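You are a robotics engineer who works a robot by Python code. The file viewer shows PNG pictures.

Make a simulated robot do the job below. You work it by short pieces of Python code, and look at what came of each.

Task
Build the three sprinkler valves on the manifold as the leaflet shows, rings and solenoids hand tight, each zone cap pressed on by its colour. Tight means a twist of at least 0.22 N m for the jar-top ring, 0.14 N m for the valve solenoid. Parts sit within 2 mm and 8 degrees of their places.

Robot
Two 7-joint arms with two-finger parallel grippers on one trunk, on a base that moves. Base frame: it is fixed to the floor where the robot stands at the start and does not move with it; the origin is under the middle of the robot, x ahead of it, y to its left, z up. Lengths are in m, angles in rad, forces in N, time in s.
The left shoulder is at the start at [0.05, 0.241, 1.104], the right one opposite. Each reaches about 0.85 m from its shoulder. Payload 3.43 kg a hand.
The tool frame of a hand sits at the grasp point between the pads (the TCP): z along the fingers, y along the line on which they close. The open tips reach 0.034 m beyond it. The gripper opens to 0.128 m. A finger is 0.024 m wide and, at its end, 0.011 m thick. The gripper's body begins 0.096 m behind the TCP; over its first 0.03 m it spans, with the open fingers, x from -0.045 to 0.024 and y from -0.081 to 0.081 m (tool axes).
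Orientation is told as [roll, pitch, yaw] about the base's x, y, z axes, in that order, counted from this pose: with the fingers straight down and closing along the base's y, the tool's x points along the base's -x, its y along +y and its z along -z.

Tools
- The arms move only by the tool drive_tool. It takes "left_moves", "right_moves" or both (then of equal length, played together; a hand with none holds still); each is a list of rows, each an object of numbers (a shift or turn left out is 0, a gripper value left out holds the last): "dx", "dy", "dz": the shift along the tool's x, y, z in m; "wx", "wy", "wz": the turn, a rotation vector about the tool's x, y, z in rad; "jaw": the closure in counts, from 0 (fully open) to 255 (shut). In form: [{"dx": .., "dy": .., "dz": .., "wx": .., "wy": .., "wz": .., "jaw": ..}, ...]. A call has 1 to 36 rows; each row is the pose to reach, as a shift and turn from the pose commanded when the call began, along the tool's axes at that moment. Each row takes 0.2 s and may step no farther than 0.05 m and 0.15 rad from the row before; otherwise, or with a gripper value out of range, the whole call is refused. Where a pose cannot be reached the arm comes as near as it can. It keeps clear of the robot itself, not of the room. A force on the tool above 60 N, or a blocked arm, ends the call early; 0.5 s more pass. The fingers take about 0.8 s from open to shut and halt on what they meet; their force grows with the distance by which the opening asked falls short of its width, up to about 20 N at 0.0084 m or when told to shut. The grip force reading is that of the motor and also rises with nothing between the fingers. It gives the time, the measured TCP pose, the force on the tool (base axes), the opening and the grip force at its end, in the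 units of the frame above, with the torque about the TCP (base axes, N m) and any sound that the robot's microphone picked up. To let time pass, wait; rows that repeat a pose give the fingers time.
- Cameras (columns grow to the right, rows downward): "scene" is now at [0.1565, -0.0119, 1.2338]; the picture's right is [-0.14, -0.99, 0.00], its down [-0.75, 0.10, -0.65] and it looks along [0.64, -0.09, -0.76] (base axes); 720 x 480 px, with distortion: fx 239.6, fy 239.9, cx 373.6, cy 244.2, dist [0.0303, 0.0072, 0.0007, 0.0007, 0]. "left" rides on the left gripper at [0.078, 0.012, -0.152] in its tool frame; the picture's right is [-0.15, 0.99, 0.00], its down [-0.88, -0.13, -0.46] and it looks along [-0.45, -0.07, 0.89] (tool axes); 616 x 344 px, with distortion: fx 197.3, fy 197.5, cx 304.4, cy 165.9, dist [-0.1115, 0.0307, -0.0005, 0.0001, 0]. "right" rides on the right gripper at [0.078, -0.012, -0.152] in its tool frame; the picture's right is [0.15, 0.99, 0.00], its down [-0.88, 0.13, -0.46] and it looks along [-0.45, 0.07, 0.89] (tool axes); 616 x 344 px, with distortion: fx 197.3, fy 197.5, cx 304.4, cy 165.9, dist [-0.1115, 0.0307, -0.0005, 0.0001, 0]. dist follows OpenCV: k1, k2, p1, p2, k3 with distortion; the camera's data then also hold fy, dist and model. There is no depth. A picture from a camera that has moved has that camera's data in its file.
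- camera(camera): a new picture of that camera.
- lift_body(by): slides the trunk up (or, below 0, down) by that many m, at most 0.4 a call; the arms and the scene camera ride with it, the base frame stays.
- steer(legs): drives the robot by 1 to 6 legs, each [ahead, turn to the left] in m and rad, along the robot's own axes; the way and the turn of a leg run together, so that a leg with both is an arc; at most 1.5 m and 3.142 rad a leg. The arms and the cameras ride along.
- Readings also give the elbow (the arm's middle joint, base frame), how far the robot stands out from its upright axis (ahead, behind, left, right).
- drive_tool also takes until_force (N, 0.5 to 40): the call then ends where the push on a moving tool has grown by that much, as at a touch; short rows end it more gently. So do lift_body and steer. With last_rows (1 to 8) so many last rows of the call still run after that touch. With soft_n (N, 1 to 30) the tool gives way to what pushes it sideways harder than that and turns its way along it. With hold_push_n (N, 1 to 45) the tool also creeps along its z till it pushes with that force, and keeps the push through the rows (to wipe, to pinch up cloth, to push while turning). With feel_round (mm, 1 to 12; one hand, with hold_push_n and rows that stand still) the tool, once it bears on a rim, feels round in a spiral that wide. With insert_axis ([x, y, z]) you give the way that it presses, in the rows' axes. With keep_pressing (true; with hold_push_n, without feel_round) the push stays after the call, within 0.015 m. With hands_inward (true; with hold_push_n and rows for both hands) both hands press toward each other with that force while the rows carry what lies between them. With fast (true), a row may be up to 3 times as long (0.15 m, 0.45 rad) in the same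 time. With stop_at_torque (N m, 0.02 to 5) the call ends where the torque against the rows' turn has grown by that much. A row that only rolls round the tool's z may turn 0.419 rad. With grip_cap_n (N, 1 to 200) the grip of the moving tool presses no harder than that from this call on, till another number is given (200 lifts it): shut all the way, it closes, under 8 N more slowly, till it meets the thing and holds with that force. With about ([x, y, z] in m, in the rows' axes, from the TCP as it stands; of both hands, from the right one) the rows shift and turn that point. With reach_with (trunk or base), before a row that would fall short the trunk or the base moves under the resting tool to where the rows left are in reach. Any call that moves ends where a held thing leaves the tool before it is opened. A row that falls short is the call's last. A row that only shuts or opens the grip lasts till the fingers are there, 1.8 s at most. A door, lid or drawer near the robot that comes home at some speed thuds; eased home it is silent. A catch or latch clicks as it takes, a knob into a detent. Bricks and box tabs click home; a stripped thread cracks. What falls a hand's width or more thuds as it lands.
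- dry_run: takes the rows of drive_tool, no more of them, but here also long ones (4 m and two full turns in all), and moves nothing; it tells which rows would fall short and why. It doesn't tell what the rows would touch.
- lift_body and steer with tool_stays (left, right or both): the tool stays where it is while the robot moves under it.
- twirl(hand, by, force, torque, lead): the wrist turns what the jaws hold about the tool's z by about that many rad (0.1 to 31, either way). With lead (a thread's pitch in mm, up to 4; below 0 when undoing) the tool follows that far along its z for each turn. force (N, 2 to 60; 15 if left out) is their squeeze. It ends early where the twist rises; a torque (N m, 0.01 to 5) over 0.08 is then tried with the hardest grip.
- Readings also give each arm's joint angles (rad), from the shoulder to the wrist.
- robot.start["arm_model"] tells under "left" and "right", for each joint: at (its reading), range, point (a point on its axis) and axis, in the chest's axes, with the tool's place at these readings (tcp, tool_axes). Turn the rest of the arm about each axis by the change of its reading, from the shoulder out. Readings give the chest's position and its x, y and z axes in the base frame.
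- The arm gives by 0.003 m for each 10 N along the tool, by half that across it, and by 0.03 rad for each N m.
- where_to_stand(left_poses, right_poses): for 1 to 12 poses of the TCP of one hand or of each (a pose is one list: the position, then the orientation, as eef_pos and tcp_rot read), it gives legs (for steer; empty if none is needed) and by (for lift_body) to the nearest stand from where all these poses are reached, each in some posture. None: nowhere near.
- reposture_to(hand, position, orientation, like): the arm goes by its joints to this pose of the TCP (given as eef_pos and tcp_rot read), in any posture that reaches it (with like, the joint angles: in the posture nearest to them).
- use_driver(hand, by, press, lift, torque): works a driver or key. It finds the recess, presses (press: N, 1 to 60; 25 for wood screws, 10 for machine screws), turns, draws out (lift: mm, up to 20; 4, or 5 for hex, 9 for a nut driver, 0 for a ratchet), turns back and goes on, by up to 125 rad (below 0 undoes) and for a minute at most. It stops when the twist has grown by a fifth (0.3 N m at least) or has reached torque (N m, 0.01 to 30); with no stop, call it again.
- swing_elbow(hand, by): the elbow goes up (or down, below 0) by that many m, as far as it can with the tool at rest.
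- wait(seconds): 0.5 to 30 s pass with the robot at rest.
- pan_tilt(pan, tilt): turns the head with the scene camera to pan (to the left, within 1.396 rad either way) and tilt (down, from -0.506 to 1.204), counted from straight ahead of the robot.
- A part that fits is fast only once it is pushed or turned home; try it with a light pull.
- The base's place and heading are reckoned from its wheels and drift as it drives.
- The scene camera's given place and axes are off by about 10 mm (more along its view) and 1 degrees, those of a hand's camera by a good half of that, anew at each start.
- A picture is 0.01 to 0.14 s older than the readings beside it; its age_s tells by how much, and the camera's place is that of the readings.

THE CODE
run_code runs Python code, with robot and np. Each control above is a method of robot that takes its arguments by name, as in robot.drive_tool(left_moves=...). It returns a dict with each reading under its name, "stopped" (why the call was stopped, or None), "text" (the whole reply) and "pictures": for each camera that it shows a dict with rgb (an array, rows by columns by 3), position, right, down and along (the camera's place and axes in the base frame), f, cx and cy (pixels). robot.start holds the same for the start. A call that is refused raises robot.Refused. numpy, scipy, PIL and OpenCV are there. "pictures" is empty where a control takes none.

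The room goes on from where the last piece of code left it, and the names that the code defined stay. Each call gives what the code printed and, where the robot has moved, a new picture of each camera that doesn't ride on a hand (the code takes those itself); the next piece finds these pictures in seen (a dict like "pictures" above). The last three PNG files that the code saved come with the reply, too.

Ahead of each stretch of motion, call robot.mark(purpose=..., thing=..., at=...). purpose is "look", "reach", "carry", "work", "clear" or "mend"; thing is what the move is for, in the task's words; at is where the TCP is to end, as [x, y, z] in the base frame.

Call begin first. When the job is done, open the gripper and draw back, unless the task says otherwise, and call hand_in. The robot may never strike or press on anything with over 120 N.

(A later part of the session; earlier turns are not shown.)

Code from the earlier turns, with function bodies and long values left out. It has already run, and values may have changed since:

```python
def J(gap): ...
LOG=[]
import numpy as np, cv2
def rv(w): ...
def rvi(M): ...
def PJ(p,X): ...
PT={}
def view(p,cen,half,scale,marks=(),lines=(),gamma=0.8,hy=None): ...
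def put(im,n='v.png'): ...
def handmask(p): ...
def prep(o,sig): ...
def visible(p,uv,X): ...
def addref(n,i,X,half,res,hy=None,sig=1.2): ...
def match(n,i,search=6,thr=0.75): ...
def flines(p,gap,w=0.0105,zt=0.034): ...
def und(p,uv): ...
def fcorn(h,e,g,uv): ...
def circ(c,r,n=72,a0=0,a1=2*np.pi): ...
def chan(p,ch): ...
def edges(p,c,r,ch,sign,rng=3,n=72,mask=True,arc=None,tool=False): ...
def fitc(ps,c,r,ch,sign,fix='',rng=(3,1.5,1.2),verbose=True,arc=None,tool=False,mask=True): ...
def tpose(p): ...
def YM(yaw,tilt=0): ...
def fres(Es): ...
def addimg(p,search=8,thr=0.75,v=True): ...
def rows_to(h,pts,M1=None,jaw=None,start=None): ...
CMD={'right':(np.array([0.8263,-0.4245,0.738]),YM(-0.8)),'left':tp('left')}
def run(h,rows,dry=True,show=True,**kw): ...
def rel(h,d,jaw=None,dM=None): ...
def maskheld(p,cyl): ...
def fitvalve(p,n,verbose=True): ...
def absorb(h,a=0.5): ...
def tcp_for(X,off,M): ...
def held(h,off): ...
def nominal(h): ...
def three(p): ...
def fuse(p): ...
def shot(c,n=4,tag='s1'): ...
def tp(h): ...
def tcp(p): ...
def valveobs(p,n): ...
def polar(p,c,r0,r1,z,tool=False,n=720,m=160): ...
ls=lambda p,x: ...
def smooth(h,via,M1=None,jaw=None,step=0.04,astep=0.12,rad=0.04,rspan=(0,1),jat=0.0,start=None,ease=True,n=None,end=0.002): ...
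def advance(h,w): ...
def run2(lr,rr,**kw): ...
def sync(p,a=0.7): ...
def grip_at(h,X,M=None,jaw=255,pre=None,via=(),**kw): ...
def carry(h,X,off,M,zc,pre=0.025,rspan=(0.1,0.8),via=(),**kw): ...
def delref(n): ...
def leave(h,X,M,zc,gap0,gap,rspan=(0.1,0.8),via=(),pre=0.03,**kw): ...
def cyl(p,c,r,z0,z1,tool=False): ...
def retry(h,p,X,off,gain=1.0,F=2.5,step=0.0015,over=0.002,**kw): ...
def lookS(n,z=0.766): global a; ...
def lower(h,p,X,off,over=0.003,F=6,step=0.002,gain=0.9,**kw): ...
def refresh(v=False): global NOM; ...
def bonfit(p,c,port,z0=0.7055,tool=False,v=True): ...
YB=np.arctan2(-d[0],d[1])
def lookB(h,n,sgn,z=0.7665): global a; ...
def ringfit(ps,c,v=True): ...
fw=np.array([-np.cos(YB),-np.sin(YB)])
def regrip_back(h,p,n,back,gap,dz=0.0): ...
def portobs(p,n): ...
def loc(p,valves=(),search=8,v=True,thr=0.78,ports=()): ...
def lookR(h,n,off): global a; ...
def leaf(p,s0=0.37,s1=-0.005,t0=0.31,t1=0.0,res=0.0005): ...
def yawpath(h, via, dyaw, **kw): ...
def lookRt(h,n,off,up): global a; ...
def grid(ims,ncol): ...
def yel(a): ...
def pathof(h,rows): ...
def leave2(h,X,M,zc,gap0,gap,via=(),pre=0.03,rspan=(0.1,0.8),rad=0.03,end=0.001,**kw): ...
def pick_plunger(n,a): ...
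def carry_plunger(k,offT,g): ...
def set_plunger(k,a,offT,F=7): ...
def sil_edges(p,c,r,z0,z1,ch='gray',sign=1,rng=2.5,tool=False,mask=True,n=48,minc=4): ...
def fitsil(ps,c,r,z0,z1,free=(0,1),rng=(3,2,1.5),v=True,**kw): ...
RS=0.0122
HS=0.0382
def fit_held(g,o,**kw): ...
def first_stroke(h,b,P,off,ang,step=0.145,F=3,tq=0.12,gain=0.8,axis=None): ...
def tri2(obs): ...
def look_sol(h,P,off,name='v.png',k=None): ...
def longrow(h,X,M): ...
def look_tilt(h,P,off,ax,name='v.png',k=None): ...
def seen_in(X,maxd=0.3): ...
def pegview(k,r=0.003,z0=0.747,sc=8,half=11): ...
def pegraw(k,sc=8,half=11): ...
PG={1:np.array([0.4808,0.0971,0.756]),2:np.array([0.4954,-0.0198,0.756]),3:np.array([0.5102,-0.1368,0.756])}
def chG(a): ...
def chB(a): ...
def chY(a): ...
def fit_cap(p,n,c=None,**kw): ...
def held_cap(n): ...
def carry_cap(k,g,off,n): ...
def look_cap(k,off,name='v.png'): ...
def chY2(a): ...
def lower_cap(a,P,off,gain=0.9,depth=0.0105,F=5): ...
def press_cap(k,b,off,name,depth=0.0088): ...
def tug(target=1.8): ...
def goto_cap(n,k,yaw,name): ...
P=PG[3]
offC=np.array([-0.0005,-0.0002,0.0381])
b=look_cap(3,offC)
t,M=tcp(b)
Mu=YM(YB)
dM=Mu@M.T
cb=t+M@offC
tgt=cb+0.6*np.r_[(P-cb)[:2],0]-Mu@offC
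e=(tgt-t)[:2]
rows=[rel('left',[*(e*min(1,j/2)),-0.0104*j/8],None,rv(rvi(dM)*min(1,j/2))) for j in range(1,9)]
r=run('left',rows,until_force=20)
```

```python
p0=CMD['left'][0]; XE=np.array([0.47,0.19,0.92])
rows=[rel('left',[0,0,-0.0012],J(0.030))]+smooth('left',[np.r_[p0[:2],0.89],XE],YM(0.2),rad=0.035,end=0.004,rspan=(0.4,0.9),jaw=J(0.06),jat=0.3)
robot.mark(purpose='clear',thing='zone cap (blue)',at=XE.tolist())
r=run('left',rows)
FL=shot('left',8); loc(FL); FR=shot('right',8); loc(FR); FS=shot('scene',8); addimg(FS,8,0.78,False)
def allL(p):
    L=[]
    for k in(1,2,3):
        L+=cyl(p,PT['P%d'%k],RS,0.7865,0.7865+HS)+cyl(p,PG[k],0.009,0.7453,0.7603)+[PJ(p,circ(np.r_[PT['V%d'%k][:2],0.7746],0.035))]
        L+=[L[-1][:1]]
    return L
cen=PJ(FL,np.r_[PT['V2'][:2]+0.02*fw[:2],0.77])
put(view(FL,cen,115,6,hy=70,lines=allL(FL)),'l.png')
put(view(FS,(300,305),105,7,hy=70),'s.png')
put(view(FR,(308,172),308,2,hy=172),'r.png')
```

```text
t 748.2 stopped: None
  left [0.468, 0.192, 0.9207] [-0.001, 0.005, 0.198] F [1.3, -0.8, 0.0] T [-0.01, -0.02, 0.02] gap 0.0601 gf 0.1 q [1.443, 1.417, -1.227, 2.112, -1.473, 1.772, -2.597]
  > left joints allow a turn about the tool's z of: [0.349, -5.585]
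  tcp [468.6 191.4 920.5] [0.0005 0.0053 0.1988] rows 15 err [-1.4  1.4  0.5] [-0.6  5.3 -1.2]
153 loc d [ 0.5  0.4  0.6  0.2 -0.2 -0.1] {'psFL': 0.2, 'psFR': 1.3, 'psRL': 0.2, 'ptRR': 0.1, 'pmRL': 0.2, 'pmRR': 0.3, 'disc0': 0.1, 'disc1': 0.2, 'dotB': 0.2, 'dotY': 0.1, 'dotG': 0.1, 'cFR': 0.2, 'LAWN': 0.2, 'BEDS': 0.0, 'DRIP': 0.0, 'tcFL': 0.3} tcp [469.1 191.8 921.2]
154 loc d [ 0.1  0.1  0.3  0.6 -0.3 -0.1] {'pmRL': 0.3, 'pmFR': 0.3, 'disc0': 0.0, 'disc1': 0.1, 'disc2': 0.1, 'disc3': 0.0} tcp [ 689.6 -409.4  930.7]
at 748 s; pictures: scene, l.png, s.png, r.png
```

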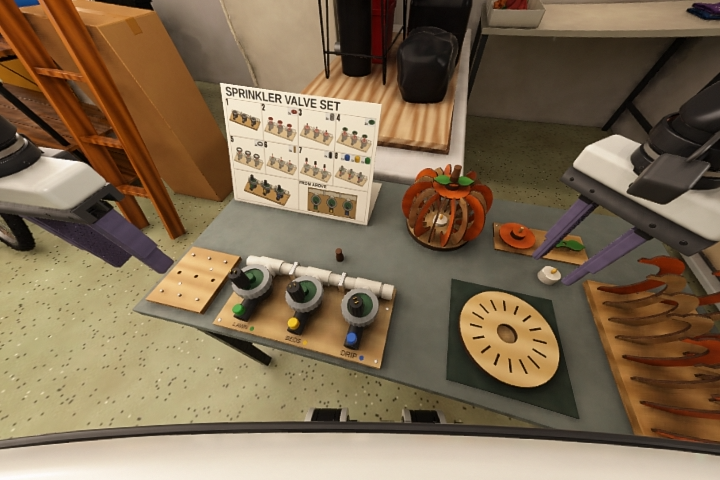

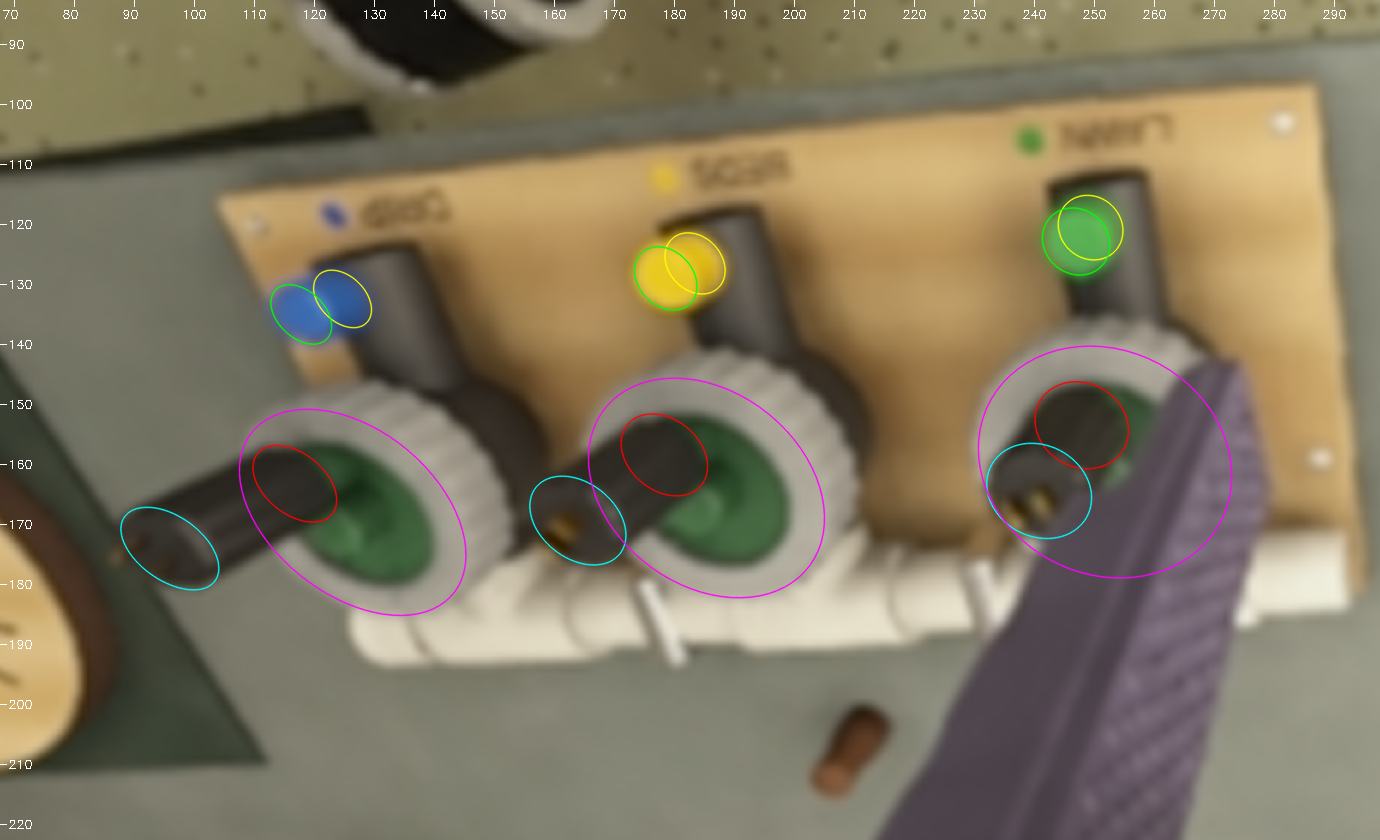

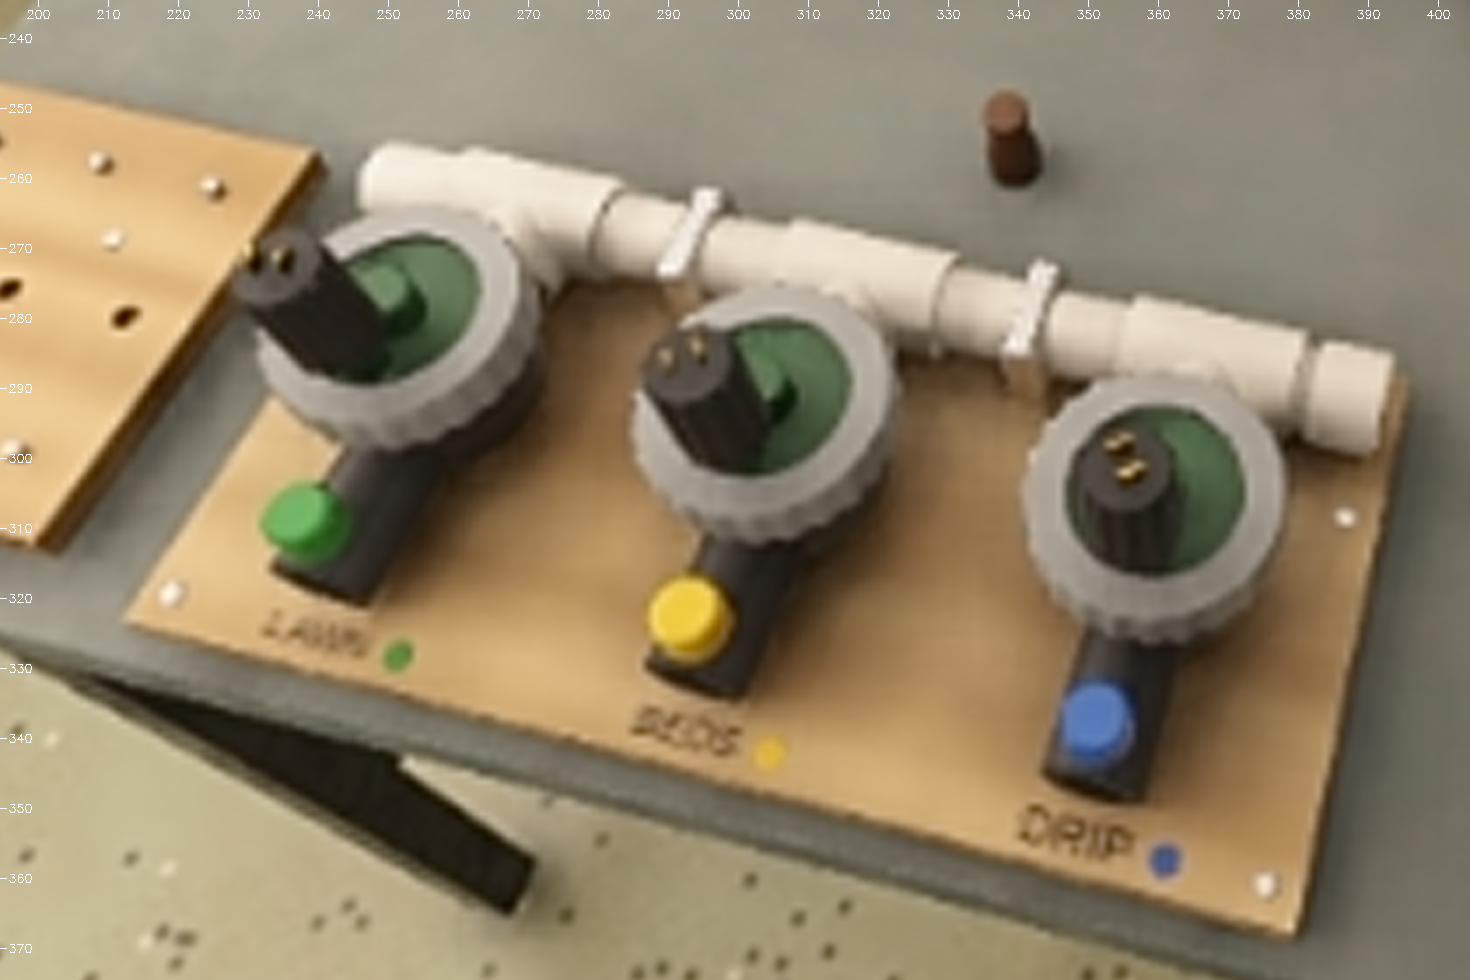

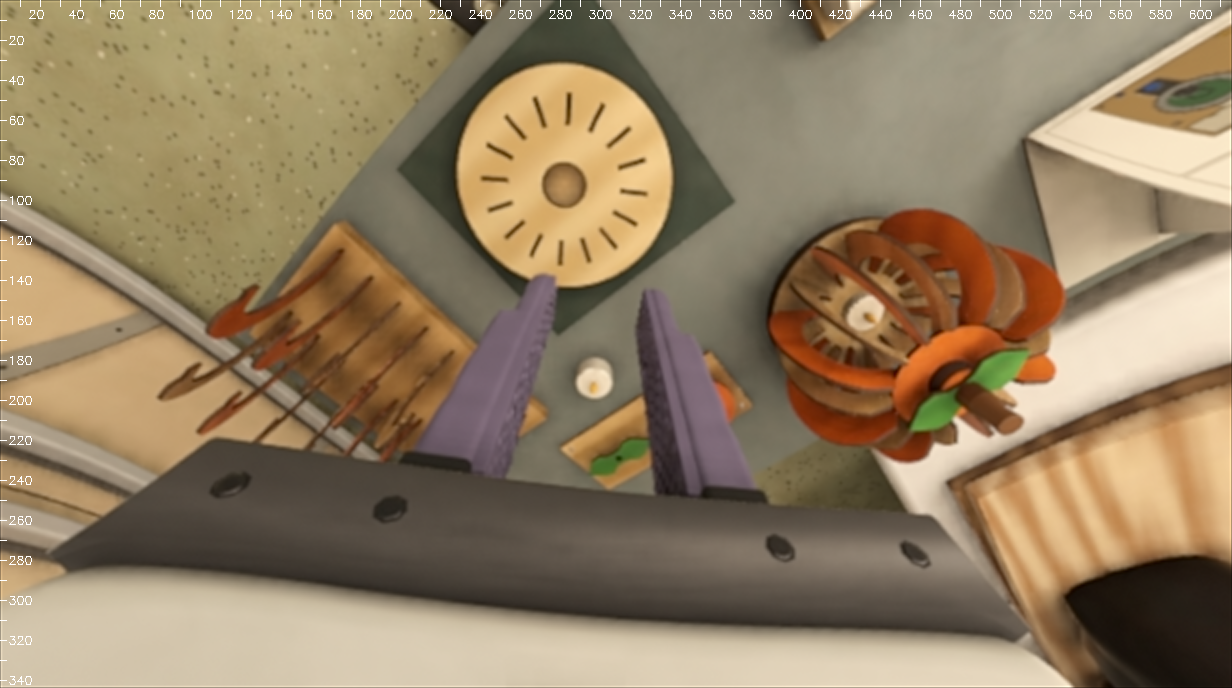

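```python
def chB2(a): a=a.astype(float); return 2*a[...,2]-a[...,0]-a[...,1]
def chG2(a): a=a.astype(float); return 2*a[...,1]-a[...,0]-a[...,2]
for k,ch in((1,chG2),(2,chY2),(3,chB2)):
    print('cap',k,end=' '); fitsil([FL],PG[k],0.009,0.7453,0.7603,free=(3,4),ch=ch,sign=-1,rng=(2,1.5))
ps={1:(146,147,138,135,153),2:(146,140,141,143,135,153,148),3:(153,140,141,148,149,135)}
for k in(1,2,3):
    print('solenoid',k,end=' ')
    try: fitsil([LOG[i] for i in ps[k]],PT['P%d'%k],RS,0.7865,0.7865+HS,free=(0,1,4),rng=(2.5,1.5))
    except Exception as ex: print(ex)
put(np.vstack([np.clip(LOG[13]['rgb'],0,255).astype(np.uint8)[130:440],np.clip(FS['rgb'],0,255).astype(np.uint8)[130:440]]).repeat(2,0).repeat(2,1),'s.png')
```

```text
cap 1 cyl [480.8   97.1    9.   747.28 759.63] n [52] med 0.17
cap 2 cyl [495.4  -19.8    9.   746.08 759.36] n [55] med 0.08
cap 3 cyl [ 510.2  -136.8     9.    745.67  759.82] n [58] med 0.1
solenoid 1 cyl [522.82 101.98  12.2  786.5  825.55] n [120, 136, 85, 4, 32] med 0.31
solenoid 2 cyl [537.2  -14.51  12.2  786.5  825.31] n [52, 2, 4, 4, 69, 56, 69] med 0.2
solenoid 3 cyl [ 551.88 -131.9    12.2   786.5   825.27] n [77, 74, 57, 5, 4, 105] med 0.12
at 748 s; pictures: s.png
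```

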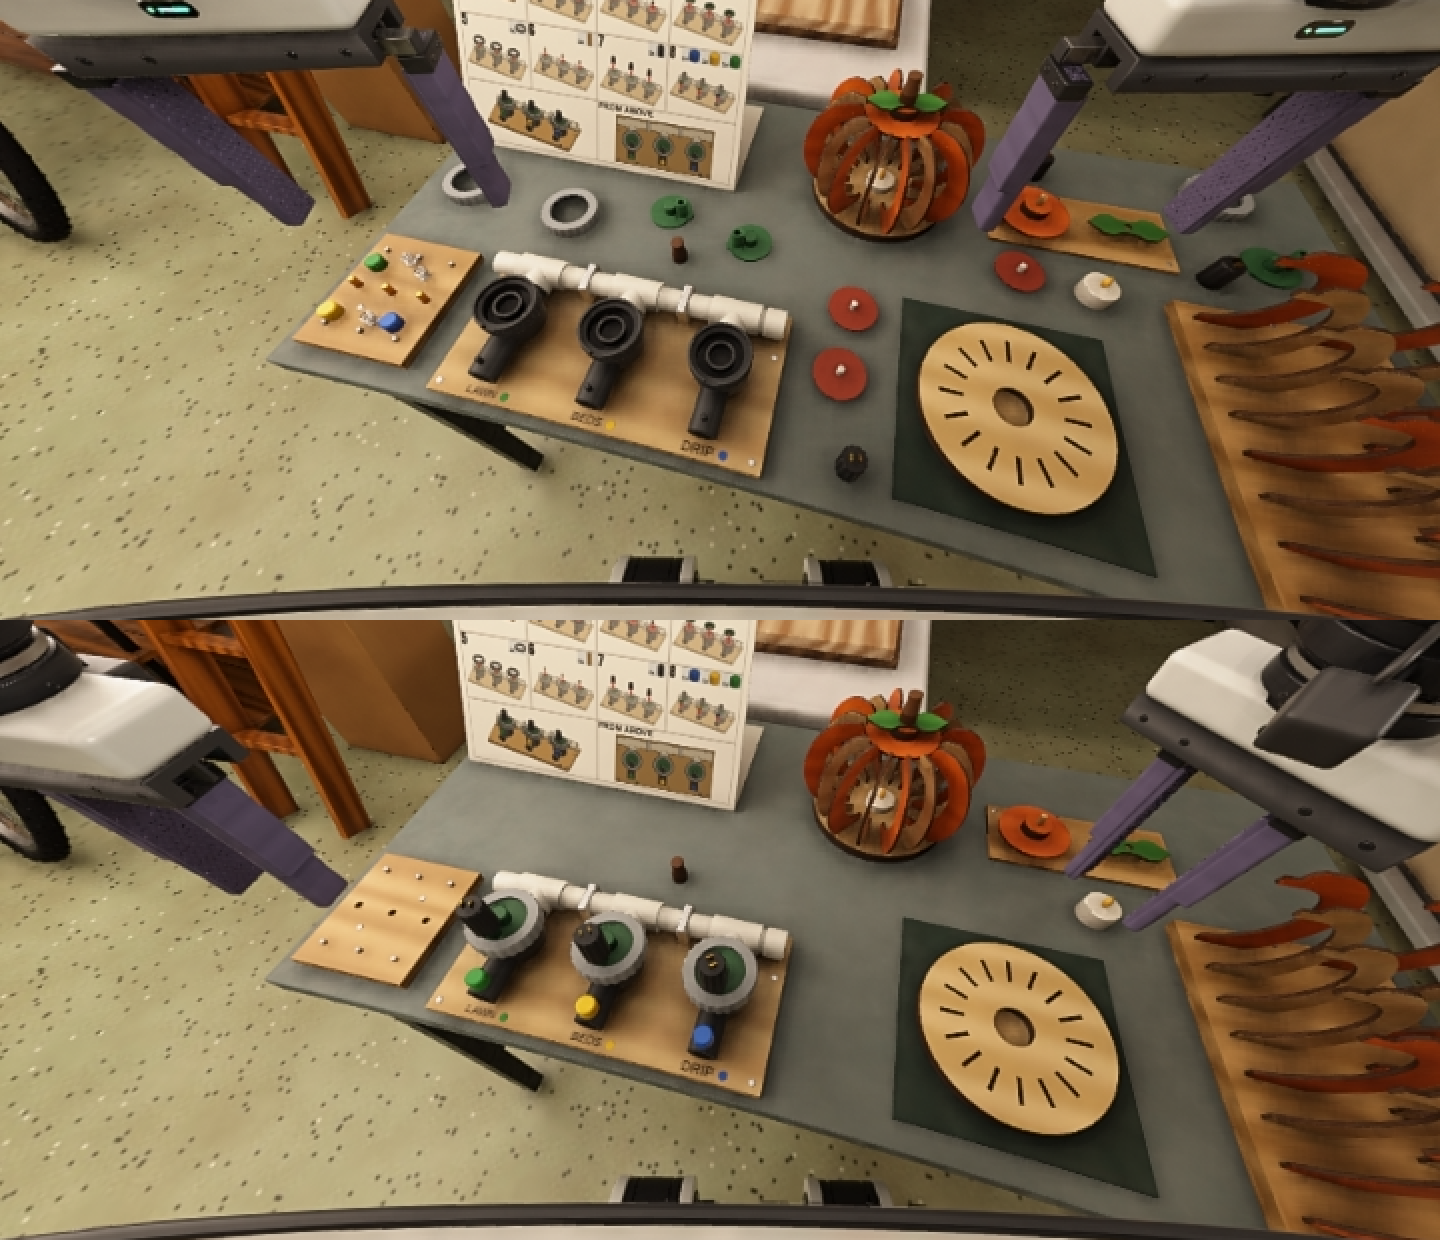

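Request:
hand_in()

```text
Handed in.
```

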